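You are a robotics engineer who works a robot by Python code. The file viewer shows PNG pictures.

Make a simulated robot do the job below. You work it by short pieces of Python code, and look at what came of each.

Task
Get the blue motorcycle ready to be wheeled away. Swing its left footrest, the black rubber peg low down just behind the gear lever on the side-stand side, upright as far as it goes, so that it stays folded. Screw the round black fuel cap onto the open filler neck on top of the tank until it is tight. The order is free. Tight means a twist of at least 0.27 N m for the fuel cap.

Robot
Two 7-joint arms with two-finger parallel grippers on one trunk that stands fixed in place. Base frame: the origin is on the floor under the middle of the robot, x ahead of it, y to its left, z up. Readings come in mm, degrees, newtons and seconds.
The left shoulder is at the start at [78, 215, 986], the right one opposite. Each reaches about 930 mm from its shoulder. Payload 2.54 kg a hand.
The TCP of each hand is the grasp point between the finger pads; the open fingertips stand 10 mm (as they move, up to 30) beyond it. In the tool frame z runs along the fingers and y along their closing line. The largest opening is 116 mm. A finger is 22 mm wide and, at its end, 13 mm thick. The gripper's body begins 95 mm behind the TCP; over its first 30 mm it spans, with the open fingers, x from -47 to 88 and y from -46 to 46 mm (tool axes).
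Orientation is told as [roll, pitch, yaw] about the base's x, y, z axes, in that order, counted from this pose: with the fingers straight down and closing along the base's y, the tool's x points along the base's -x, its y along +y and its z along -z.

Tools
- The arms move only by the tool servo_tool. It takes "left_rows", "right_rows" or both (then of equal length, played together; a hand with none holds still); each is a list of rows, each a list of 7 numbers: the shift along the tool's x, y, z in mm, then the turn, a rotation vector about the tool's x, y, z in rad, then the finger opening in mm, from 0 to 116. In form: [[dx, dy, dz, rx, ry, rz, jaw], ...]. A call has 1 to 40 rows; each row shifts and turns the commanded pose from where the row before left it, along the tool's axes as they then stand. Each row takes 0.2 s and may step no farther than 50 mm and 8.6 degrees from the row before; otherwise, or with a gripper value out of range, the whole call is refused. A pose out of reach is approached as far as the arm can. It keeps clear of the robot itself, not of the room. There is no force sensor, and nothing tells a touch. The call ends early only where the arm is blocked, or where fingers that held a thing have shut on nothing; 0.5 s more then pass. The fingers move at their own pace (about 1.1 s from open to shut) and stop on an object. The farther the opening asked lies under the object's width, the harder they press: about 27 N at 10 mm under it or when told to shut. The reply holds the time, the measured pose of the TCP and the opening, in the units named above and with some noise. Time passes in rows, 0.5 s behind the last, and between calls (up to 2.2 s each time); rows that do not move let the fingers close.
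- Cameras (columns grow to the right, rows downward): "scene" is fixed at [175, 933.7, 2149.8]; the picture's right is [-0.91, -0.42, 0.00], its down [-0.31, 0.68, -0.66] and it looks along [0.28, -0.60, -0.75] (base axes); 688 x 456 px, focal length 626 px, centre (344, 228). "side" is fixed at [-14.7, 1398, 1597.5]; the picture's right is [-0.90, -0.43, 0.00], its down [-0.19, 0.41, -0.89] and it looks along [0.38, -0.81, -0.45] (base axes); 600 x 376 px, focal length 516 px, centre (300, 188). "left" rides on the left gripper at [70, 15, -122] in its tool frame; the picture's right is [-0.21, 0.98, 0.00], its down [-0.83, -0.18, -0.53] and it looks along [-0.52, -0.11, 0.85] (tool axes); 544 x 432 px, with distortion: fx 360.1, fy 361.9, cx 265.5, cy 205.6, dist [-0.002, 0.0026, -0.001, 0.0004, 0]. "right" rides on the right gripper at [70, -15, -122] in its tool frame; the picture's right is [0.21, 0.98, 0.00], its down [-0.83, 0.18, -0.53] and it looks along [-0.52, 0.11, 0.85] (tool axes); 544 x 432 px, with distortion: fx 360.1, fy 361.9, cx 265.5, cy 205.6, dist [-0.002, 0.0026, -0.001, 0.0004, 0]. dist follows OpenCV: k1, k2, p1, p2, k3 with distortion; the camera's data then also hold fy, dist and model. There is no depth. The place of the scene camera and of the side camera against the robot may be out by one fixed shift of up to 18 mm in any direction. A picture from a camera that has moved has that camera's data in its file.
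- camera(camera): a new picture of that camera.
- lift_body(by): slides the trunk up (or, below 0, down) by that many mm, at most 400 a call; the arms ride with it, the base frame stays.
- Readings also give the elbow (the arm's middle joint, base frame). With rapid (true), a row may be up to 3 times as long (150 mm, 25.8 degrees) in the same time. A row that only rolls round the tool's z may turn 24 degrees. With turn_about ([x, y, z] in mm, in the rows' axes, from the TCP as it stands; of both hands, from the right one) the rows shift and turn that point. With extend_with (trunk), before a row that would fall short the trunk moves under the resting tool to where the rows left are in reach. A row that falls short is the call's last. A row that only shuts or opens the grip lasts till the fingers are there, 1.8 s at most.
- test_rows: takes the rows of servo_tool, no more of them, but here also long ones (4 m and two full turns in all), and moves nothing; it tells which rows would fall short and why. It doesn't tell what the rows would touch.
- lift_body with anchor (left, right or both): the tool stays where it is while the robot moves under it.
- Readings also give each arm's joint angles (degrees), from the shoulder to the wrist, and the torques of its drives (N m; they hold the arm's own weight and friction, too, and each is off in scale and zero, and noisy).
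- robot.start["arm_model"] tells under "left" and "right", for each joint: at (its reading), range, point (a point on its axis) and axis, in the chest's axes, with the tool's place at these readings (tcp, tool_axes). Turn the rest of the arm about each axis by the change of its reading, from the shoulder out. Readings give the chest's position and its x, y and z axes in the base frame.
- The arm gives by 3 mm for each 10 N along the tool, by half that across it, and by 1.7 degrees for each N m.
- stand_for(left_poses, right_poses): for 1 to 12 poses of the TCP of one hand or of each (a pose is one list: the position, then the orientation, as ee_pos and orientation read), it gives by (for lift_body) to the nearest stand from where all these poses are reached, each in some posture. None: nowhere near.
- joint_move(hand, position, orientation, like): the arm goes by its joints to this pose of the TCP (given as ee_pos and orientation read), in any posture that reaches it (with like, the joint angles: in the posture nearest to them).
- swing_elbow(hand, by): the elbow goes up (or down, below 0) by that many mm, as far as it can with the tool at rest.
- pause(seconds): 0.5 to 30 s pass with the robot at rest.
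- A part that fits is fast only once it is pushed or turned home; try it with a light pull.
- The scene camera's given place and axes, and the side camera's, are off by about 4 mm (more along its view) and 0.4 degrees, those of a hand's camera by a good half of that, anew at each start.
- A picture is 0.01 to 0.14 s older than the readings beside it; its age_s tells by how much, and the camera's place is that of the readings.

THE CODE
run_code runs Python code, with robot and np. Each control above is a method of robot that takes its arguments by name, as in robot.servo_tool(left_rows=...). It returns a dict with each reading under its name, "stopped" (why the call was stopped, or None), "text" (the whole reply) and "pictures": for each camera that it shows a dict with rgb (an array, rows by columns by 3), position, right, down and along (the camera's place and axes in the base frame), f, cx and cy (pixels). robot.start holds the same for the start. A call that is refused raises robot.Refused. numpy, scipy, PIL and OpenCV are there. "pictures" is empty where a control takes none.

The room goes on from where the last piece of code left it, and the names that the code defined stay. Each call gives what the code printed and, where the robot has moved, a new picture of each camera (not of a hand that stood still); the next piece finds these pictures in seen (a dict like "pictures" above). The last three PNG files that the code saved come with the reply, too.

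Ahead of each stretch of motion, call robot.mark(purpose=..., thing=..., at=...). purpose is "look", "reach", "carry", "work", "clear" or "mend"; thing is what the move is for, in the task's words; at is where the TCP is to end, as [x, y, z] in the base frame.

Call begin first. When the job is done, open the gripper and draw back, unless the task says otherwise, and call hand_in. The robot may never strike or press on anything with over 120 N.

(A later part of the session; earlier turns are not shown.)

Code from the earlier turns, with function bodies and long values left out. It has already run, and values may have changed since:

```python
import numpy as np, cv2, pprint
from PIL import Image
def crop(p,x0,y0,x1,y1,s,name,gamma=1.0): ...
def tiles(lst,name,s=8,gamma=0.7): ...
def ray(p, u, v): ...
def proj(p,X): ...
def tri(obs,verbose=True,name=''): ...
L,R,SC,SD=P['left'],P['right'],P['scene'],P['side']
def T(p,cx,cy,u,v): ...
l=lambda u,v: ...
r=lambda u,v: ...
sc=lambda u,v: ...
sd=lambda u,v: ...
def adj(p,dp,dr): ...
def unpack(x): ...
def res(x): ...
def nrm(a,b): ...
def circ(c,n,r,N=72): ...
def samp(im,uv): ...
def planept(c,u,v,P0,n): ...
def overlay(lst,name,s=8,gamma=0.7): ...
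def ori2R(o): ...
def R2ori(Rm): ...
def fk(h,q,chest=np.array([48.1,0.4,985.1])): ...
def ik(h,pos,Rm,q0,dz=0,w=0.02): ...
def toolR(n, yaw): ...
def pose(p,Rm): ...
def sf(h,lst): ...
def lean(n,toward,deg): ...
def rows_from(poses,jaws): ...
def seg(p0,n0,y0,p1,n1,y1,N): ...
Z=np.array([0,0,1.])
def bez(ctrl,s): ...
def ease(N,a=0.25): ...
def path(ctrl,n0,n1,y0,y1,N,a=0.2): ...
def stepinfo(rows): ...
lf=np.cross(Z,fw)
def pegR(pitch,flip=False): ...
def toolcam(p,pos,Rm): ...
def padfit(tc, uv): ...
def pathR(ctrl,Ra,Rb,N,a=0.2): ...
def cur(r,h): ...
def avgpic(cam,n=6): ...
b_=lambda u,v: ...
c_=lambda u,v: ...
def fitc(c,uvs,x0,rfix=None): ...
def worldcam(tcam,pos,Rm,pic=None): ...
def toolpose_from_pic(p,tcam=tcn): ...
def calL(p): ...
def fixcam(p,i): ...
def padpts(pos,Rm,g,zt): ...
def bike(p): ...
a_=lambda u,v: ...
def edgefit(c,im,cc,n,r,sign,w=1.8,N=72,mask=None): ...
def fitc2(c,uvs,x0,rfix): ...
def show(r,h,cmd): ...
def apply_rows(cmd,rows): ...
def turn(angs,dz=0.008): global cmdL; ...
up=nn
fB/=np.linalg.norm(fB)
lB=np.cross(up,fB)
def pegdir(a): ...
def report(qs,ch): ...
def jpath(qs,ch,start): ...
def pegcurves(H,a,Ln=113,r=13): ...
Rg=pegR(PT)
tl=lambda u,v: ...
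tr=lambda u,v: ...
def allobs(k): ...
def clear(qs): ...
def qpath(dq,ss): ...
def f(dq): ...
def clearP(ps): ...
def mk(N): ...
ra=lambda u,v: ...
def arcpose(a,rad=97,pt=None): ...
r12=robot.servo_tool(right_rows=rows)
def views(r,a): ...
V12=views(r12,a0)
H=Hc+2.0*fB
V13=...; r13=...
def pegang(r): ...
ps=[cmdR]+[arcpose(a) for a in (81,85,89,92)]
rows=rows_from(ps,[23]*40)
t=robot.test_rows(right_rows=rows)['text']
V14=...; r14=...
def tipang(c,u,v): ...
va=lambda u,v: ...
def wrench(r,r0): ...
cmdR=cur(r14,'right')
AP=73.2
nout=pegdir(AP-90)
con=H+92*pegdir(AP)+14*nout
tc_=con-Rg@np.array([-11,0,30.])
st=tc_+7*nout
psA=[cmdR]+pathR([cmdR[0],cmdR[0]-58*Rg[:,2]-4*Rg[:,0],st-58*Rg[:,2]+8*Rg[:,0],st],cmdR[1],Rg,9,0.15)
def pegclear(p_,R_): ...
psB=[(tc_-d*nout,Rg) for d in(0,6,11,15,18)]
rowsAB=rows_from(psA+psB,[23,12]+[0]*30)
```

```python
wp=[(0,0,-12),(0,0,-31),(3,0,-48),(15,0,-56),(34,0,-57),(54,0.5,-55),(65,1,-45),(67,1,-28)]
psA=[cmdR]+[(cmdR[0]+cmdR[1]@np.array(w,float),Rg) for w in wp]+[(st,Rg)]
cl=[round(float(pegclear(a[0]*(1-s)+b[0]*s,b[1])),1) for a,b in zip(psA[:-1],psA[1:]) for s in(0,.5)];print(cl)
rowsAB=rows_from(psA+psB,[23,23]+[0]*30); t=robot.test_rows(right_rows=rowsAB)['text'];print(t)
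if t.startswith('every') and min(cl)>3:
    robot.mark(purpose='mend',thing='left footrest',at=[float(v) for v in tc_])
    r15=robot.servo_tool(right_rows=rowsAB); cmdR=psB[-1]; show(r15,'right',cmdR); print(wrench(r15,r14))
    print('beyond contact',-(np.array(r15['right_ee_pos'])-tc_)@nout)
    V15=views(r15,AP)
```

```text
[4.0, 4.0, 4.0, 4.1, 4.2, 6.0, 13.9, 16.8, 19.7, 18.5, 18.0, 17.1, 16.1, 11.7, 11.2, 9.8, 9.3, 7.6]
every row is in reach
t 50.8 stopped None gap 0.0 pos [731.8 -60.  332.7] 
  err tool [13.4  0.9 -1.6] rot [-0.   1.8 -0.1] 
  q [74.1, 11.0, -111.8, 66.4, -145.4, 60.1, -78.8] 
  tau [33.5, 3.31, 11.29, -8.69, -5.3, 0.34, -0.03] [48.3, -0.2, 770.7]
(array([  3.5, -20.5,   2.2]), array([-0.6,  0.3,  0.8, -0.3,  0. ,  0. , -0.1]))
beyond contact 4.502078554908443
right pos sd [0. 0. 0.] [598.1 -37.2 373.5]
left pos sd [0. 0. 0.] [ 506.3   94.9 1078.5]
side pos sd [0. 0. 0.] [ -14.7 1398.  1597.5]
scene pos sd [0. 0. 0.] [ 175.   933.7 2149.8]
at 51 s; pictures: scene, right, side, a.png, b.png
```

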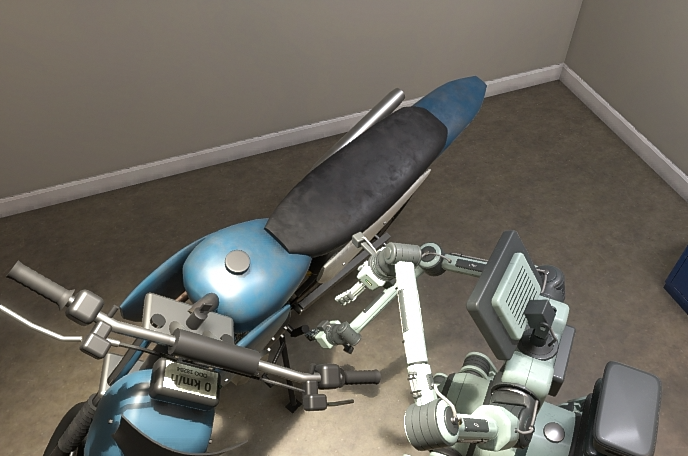

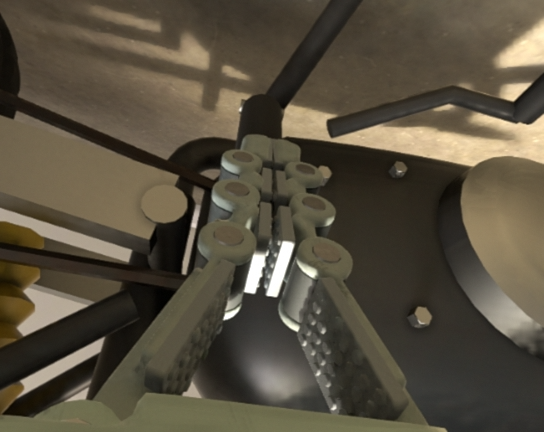

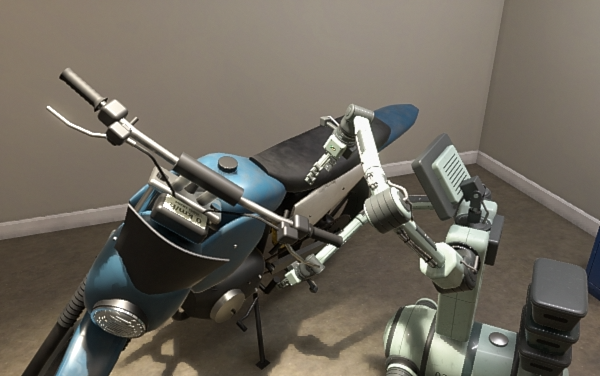

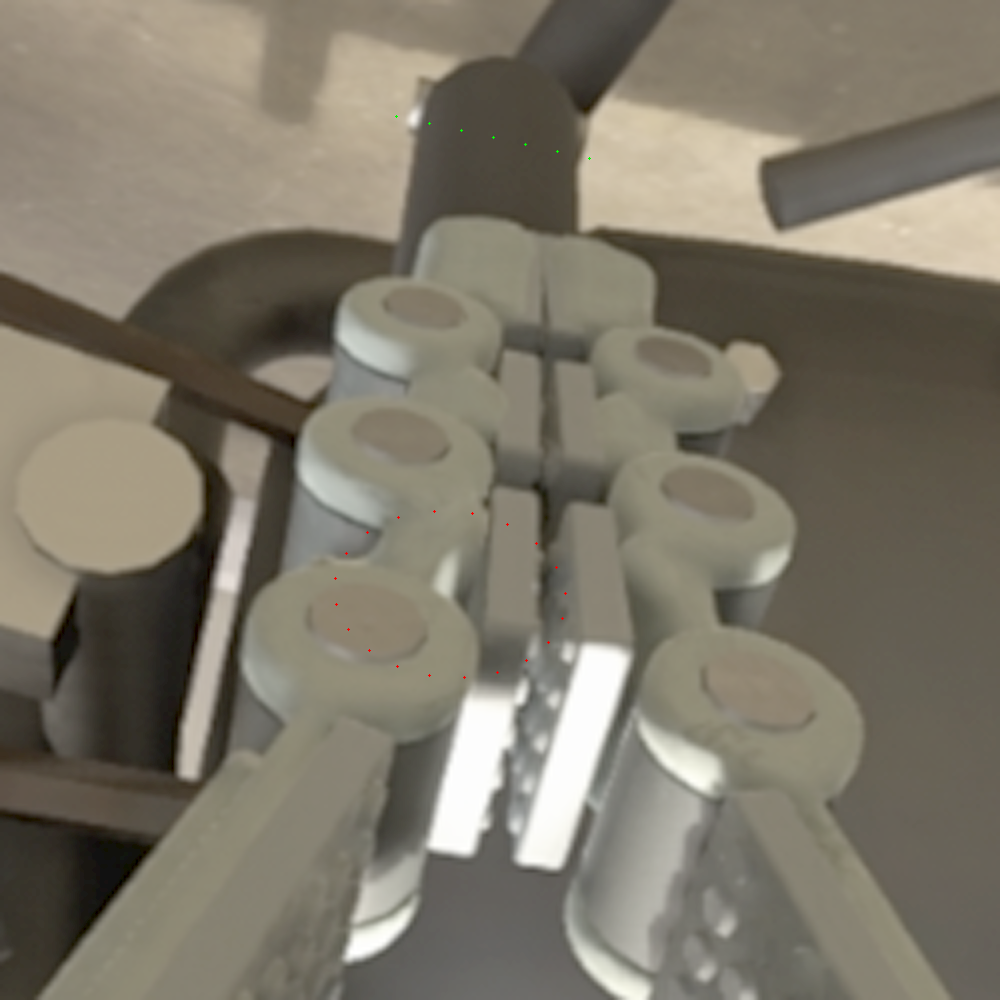

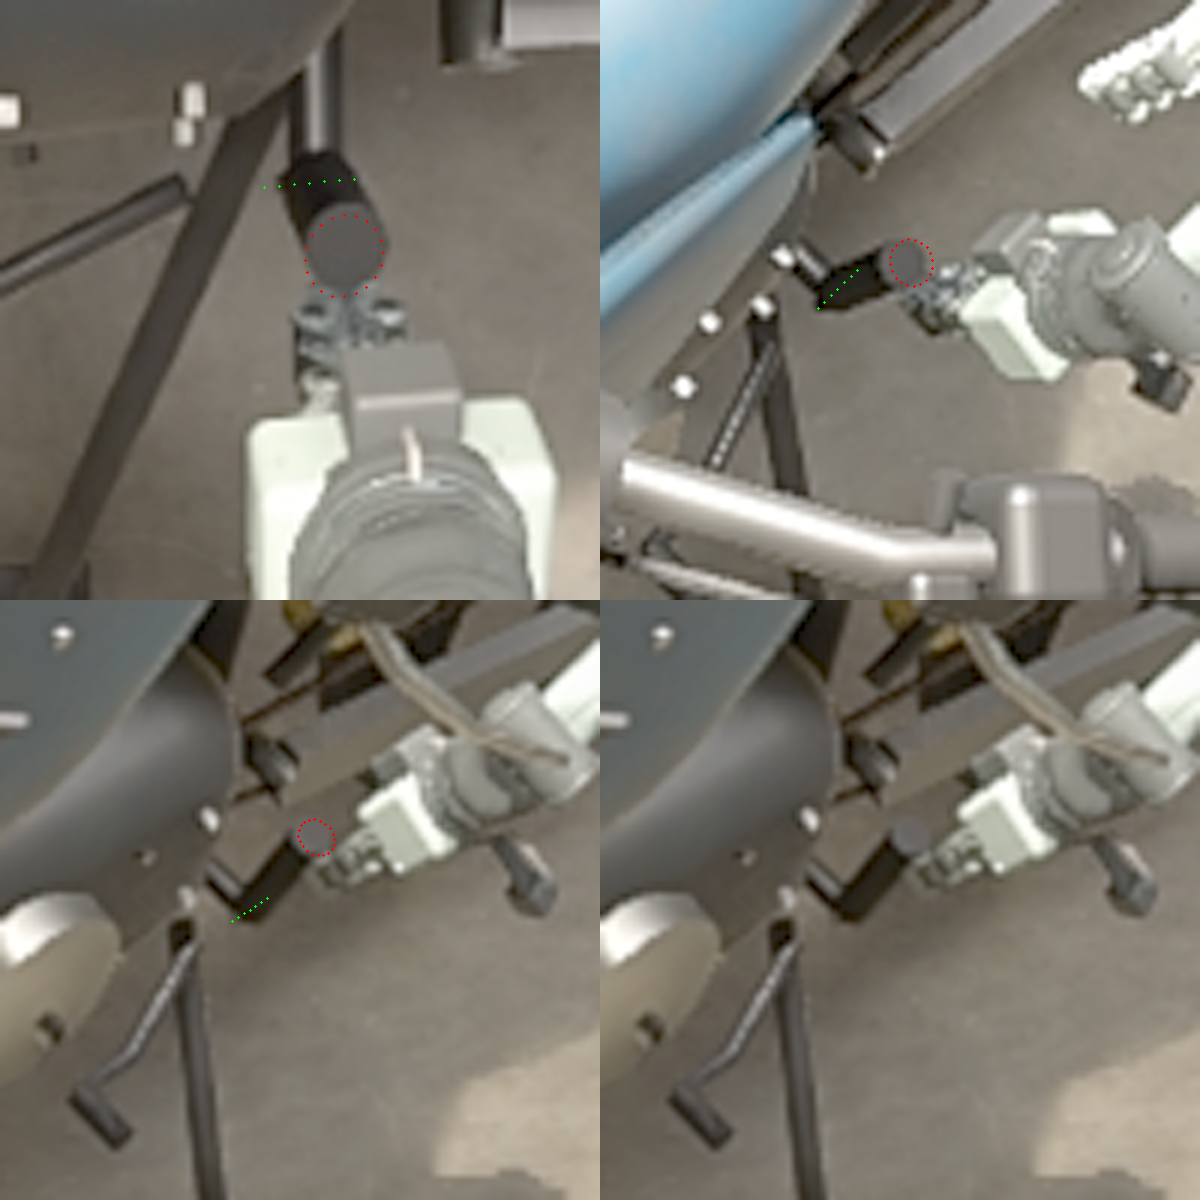

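```python
robot.mark(purpose='work',thing='left footrest',at=[float(v) for v in tc_-5*nout])
ps=[cmdR]+[(tc_-d*nout,Rg) for d in(23,27)]
r16=robot.servo_tool(right_rows=rows_from(ps,[0,0])); cmdR=ps[-1]; show(r16,'right',cmdR); print(wrench(r16,r14))
print('beyond contact',-(np.array(r16['right_ee_pos'])-tc_)@nout)
V16=views(r16,AP)
overlay([(V15[1],322,52,22,[]),(V16[1],322,52,22,[]),(V15[2],302,330,22,[]),(V16[2],302,330,22,[])],'a.png',s=11,gamma=0.5)
```

```text
t 51.5 stopped None gap 0.0 pos [732.2 -59.9 333.2] 
  err tool [21.7  1.1 -3.3] rot [ 0.2  2.8 -0.1] 
  q [74.4, 10.8, -111.5, 65.9, -143.8, 60.1, -80.2] 
  tau [41.34, 4.32, 13.88, -12.76, -7.93, -0.24, -0.11] [48.4, -0.2, 770.8]
(array([  7.3, -33.3,   1.6]), array([-0.8, -0.2,  0.9, -0.4,  0. ,  0. , -0.2]))
beyond contact 5.081278507734568
right pos sd [0. 0. 0.] [600.4 -37.8 376.3]
left pos sd [0. 0. 0.] [ 506.4   94.8 1078.4]
side pos sd [0. 0. 0.] [ -14.7 1398.  1597.5]
scene pos sd [0. 0. 0.] [ 175.   933.7 2149.8]
at 51 s; pictures: scene, side, b.png, a.png
```

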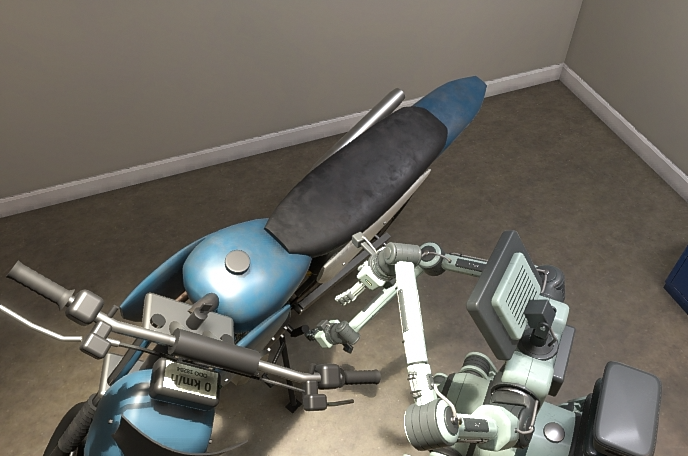

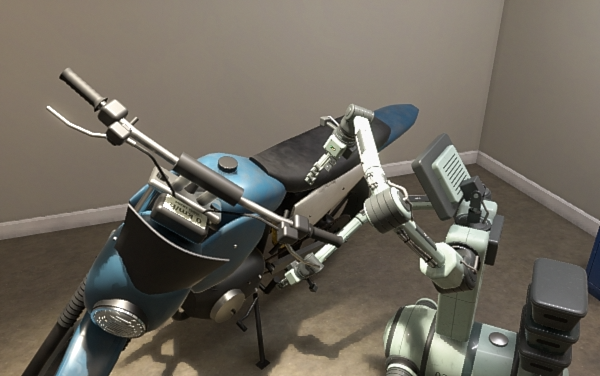

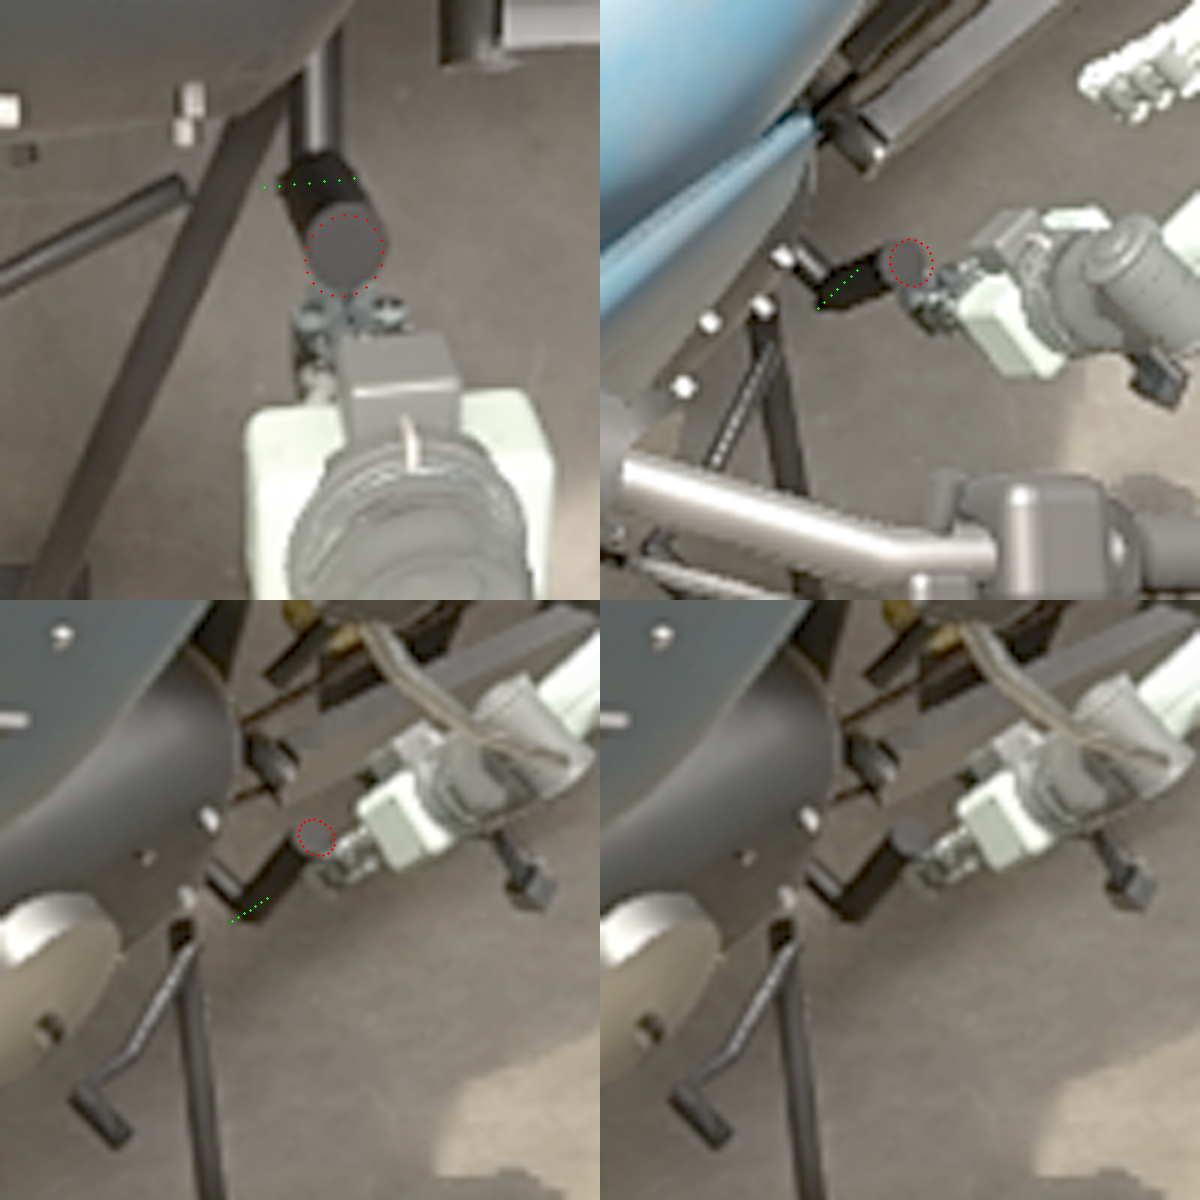

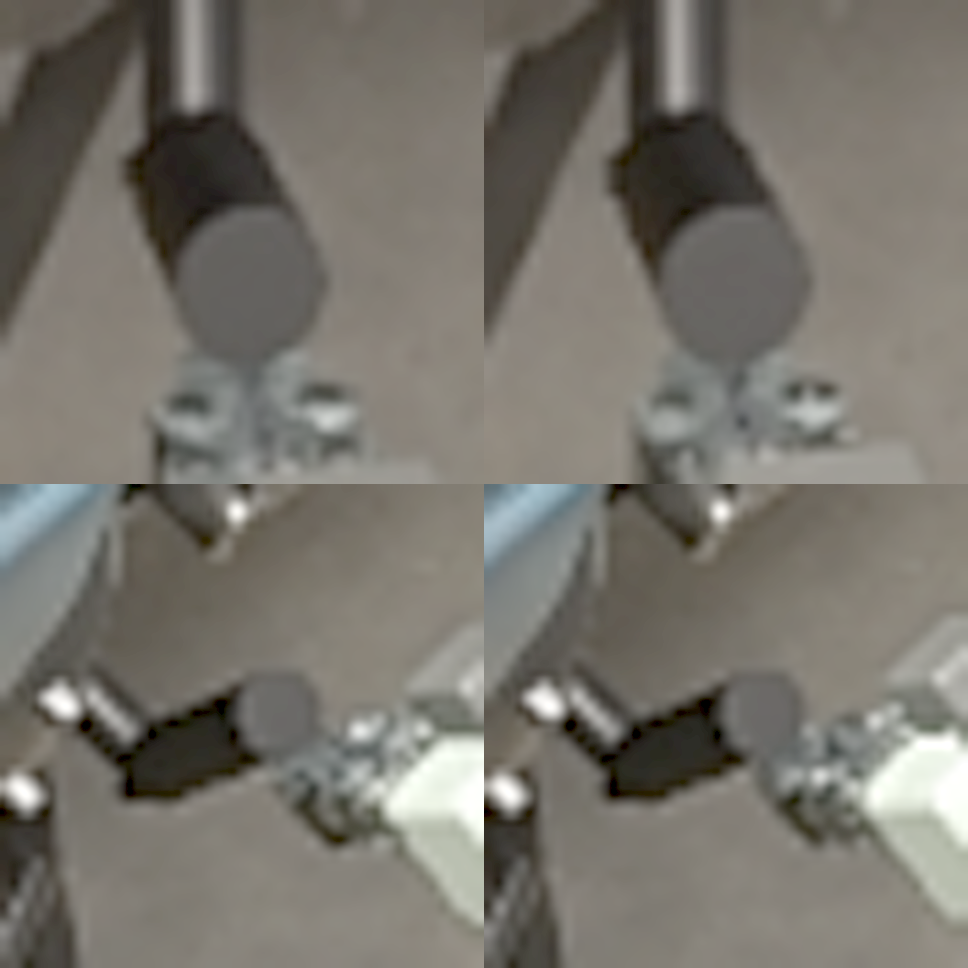

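```python
end=tc_+115*lf+25*Z
robot.mark(purpose='clear',thing='left footrest',at=[float(v) for v in end])
ps=[cmdR]+pathR([cmdR[0],tc_+55*nout,end],Rg,pegR(48),9,0.3)
rows=rows_from(ps,[0,0,0,20,40,60,75,90,90]); t=robot.test_rows(right_rows=rows)['text'];print(t,[round(float(pegclear(*p_)),1) for p_ in ps])
if t.startswith('every'):
    r17=robot.servo_tool(right_rows=rows); cmdR=ps[-1]; show(r17,'right',cmdR)
    V17=views(r17,AP)
    overlay([(V16[1],322,52,22,[]),(V17[1],322,52,22,[]),(V16[2],302,330,22,[]),(V17[2],302,330,22,[])],'a.png',s=11,gamma=0.5)
    d=np.abs(V17[2]['rgb'].astype(int)-SC['rgb']).max(2); Image.fromarray(np.clip(d*3,0,255).astype(np.uint8)).save('c.png')
```

```text
every row is in reach [0.0, 0.0, 0.0, 11.6, 31.6, 49.2, 67.6, 86.3, 98.4, 102.6]
t 53.6 stopped None gap 90.4 pos [616.7 -27.4 355.5] 
  err tool [ 0.5  1.2 -0.1] rot [ 0.1 -0.5  0. ] 
  q [75.5, 14.6, -112.6, 91.3, -149.2, 77.4, -66.5] 
  tau [17.02, -1.08, 8.09, -0.11, -0.82, 0.52, -0.02] [47.9, -0.2, 770.9]
right pos sd [0. 0. 0.] [483.3  -6.7 396.7]
left pos sd [0. 0. 0.] [ 505.3   94.2 1078. ]
side pos sd [0. 0. 0.] [ -14.7 1398.  1597.5]
scene pos sd [0. 0. 0.] [ 175.   933.7 2149.8]
at 54 s; pictures: scene, right, side, b.png, a.png, c.png
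```

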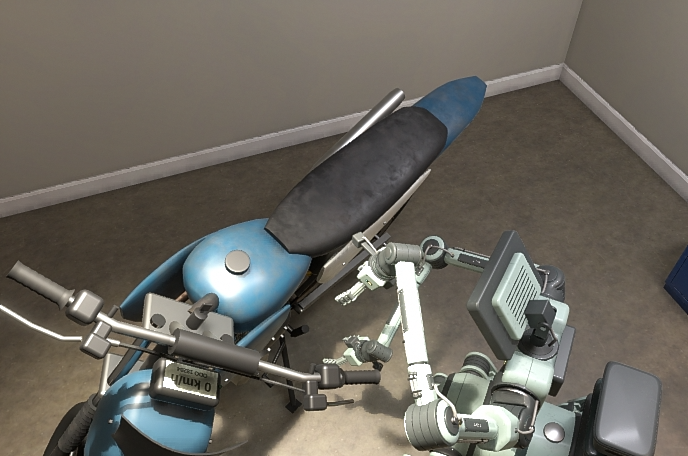

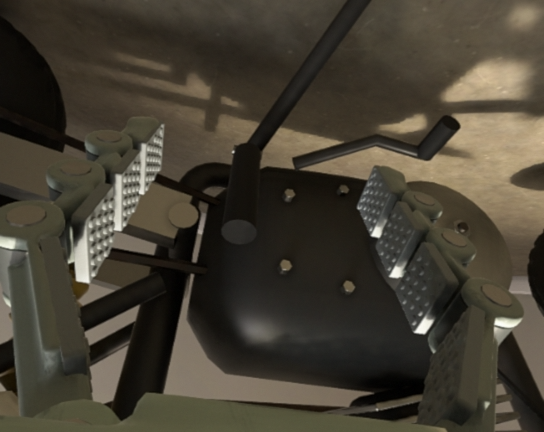

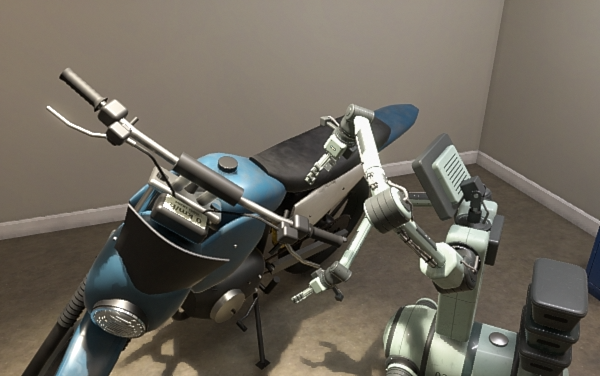

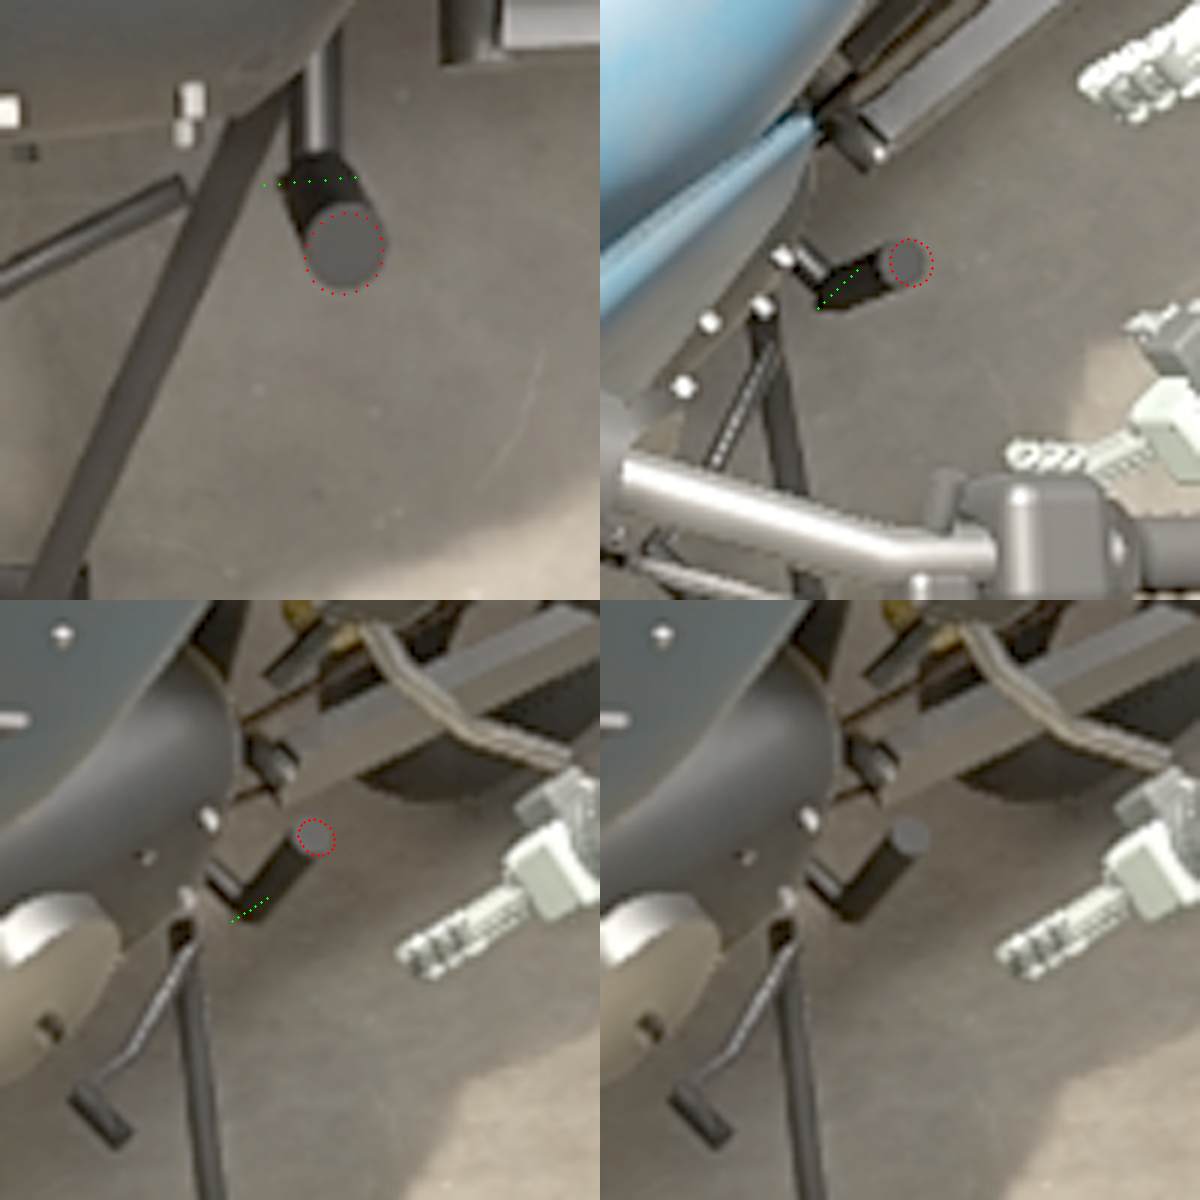

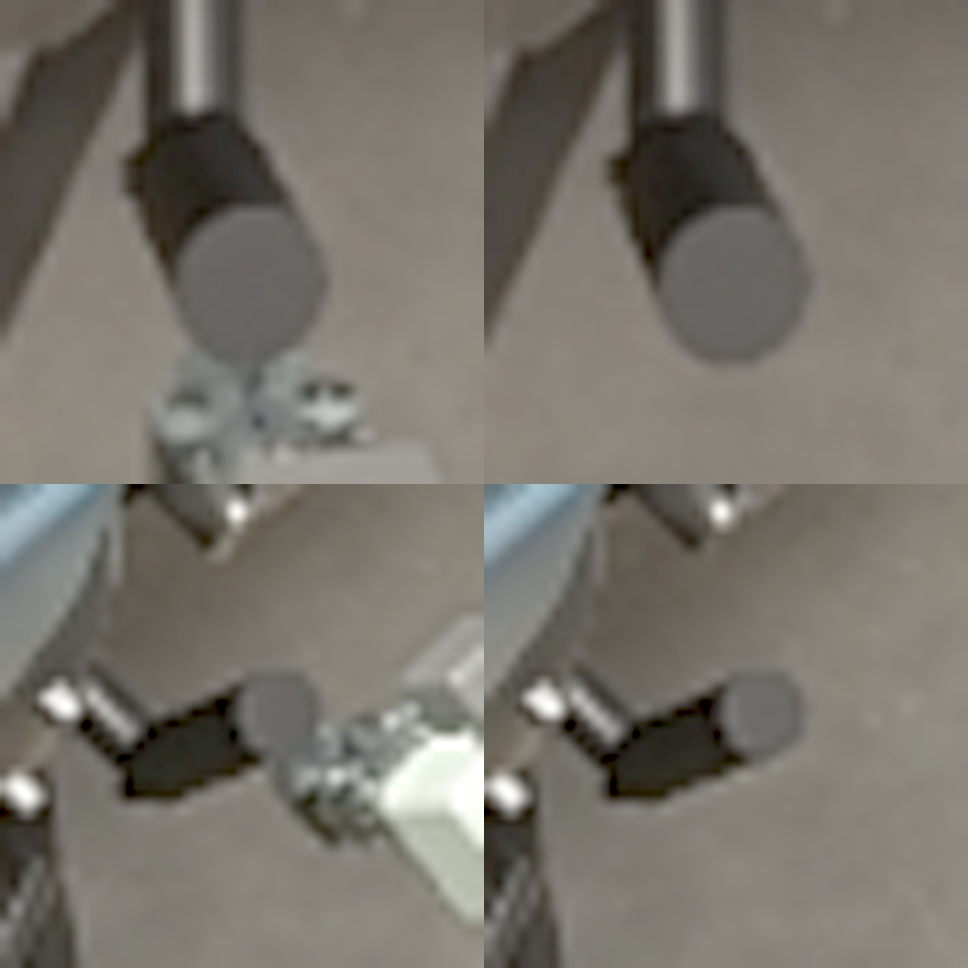

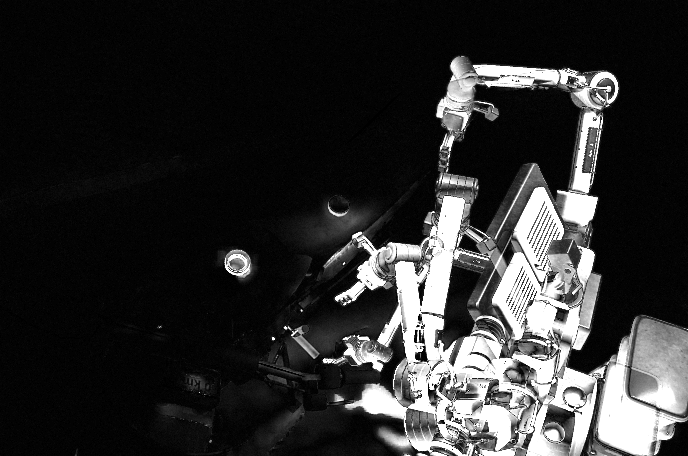

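Request:
hand_in()

```text
Handed in.
```

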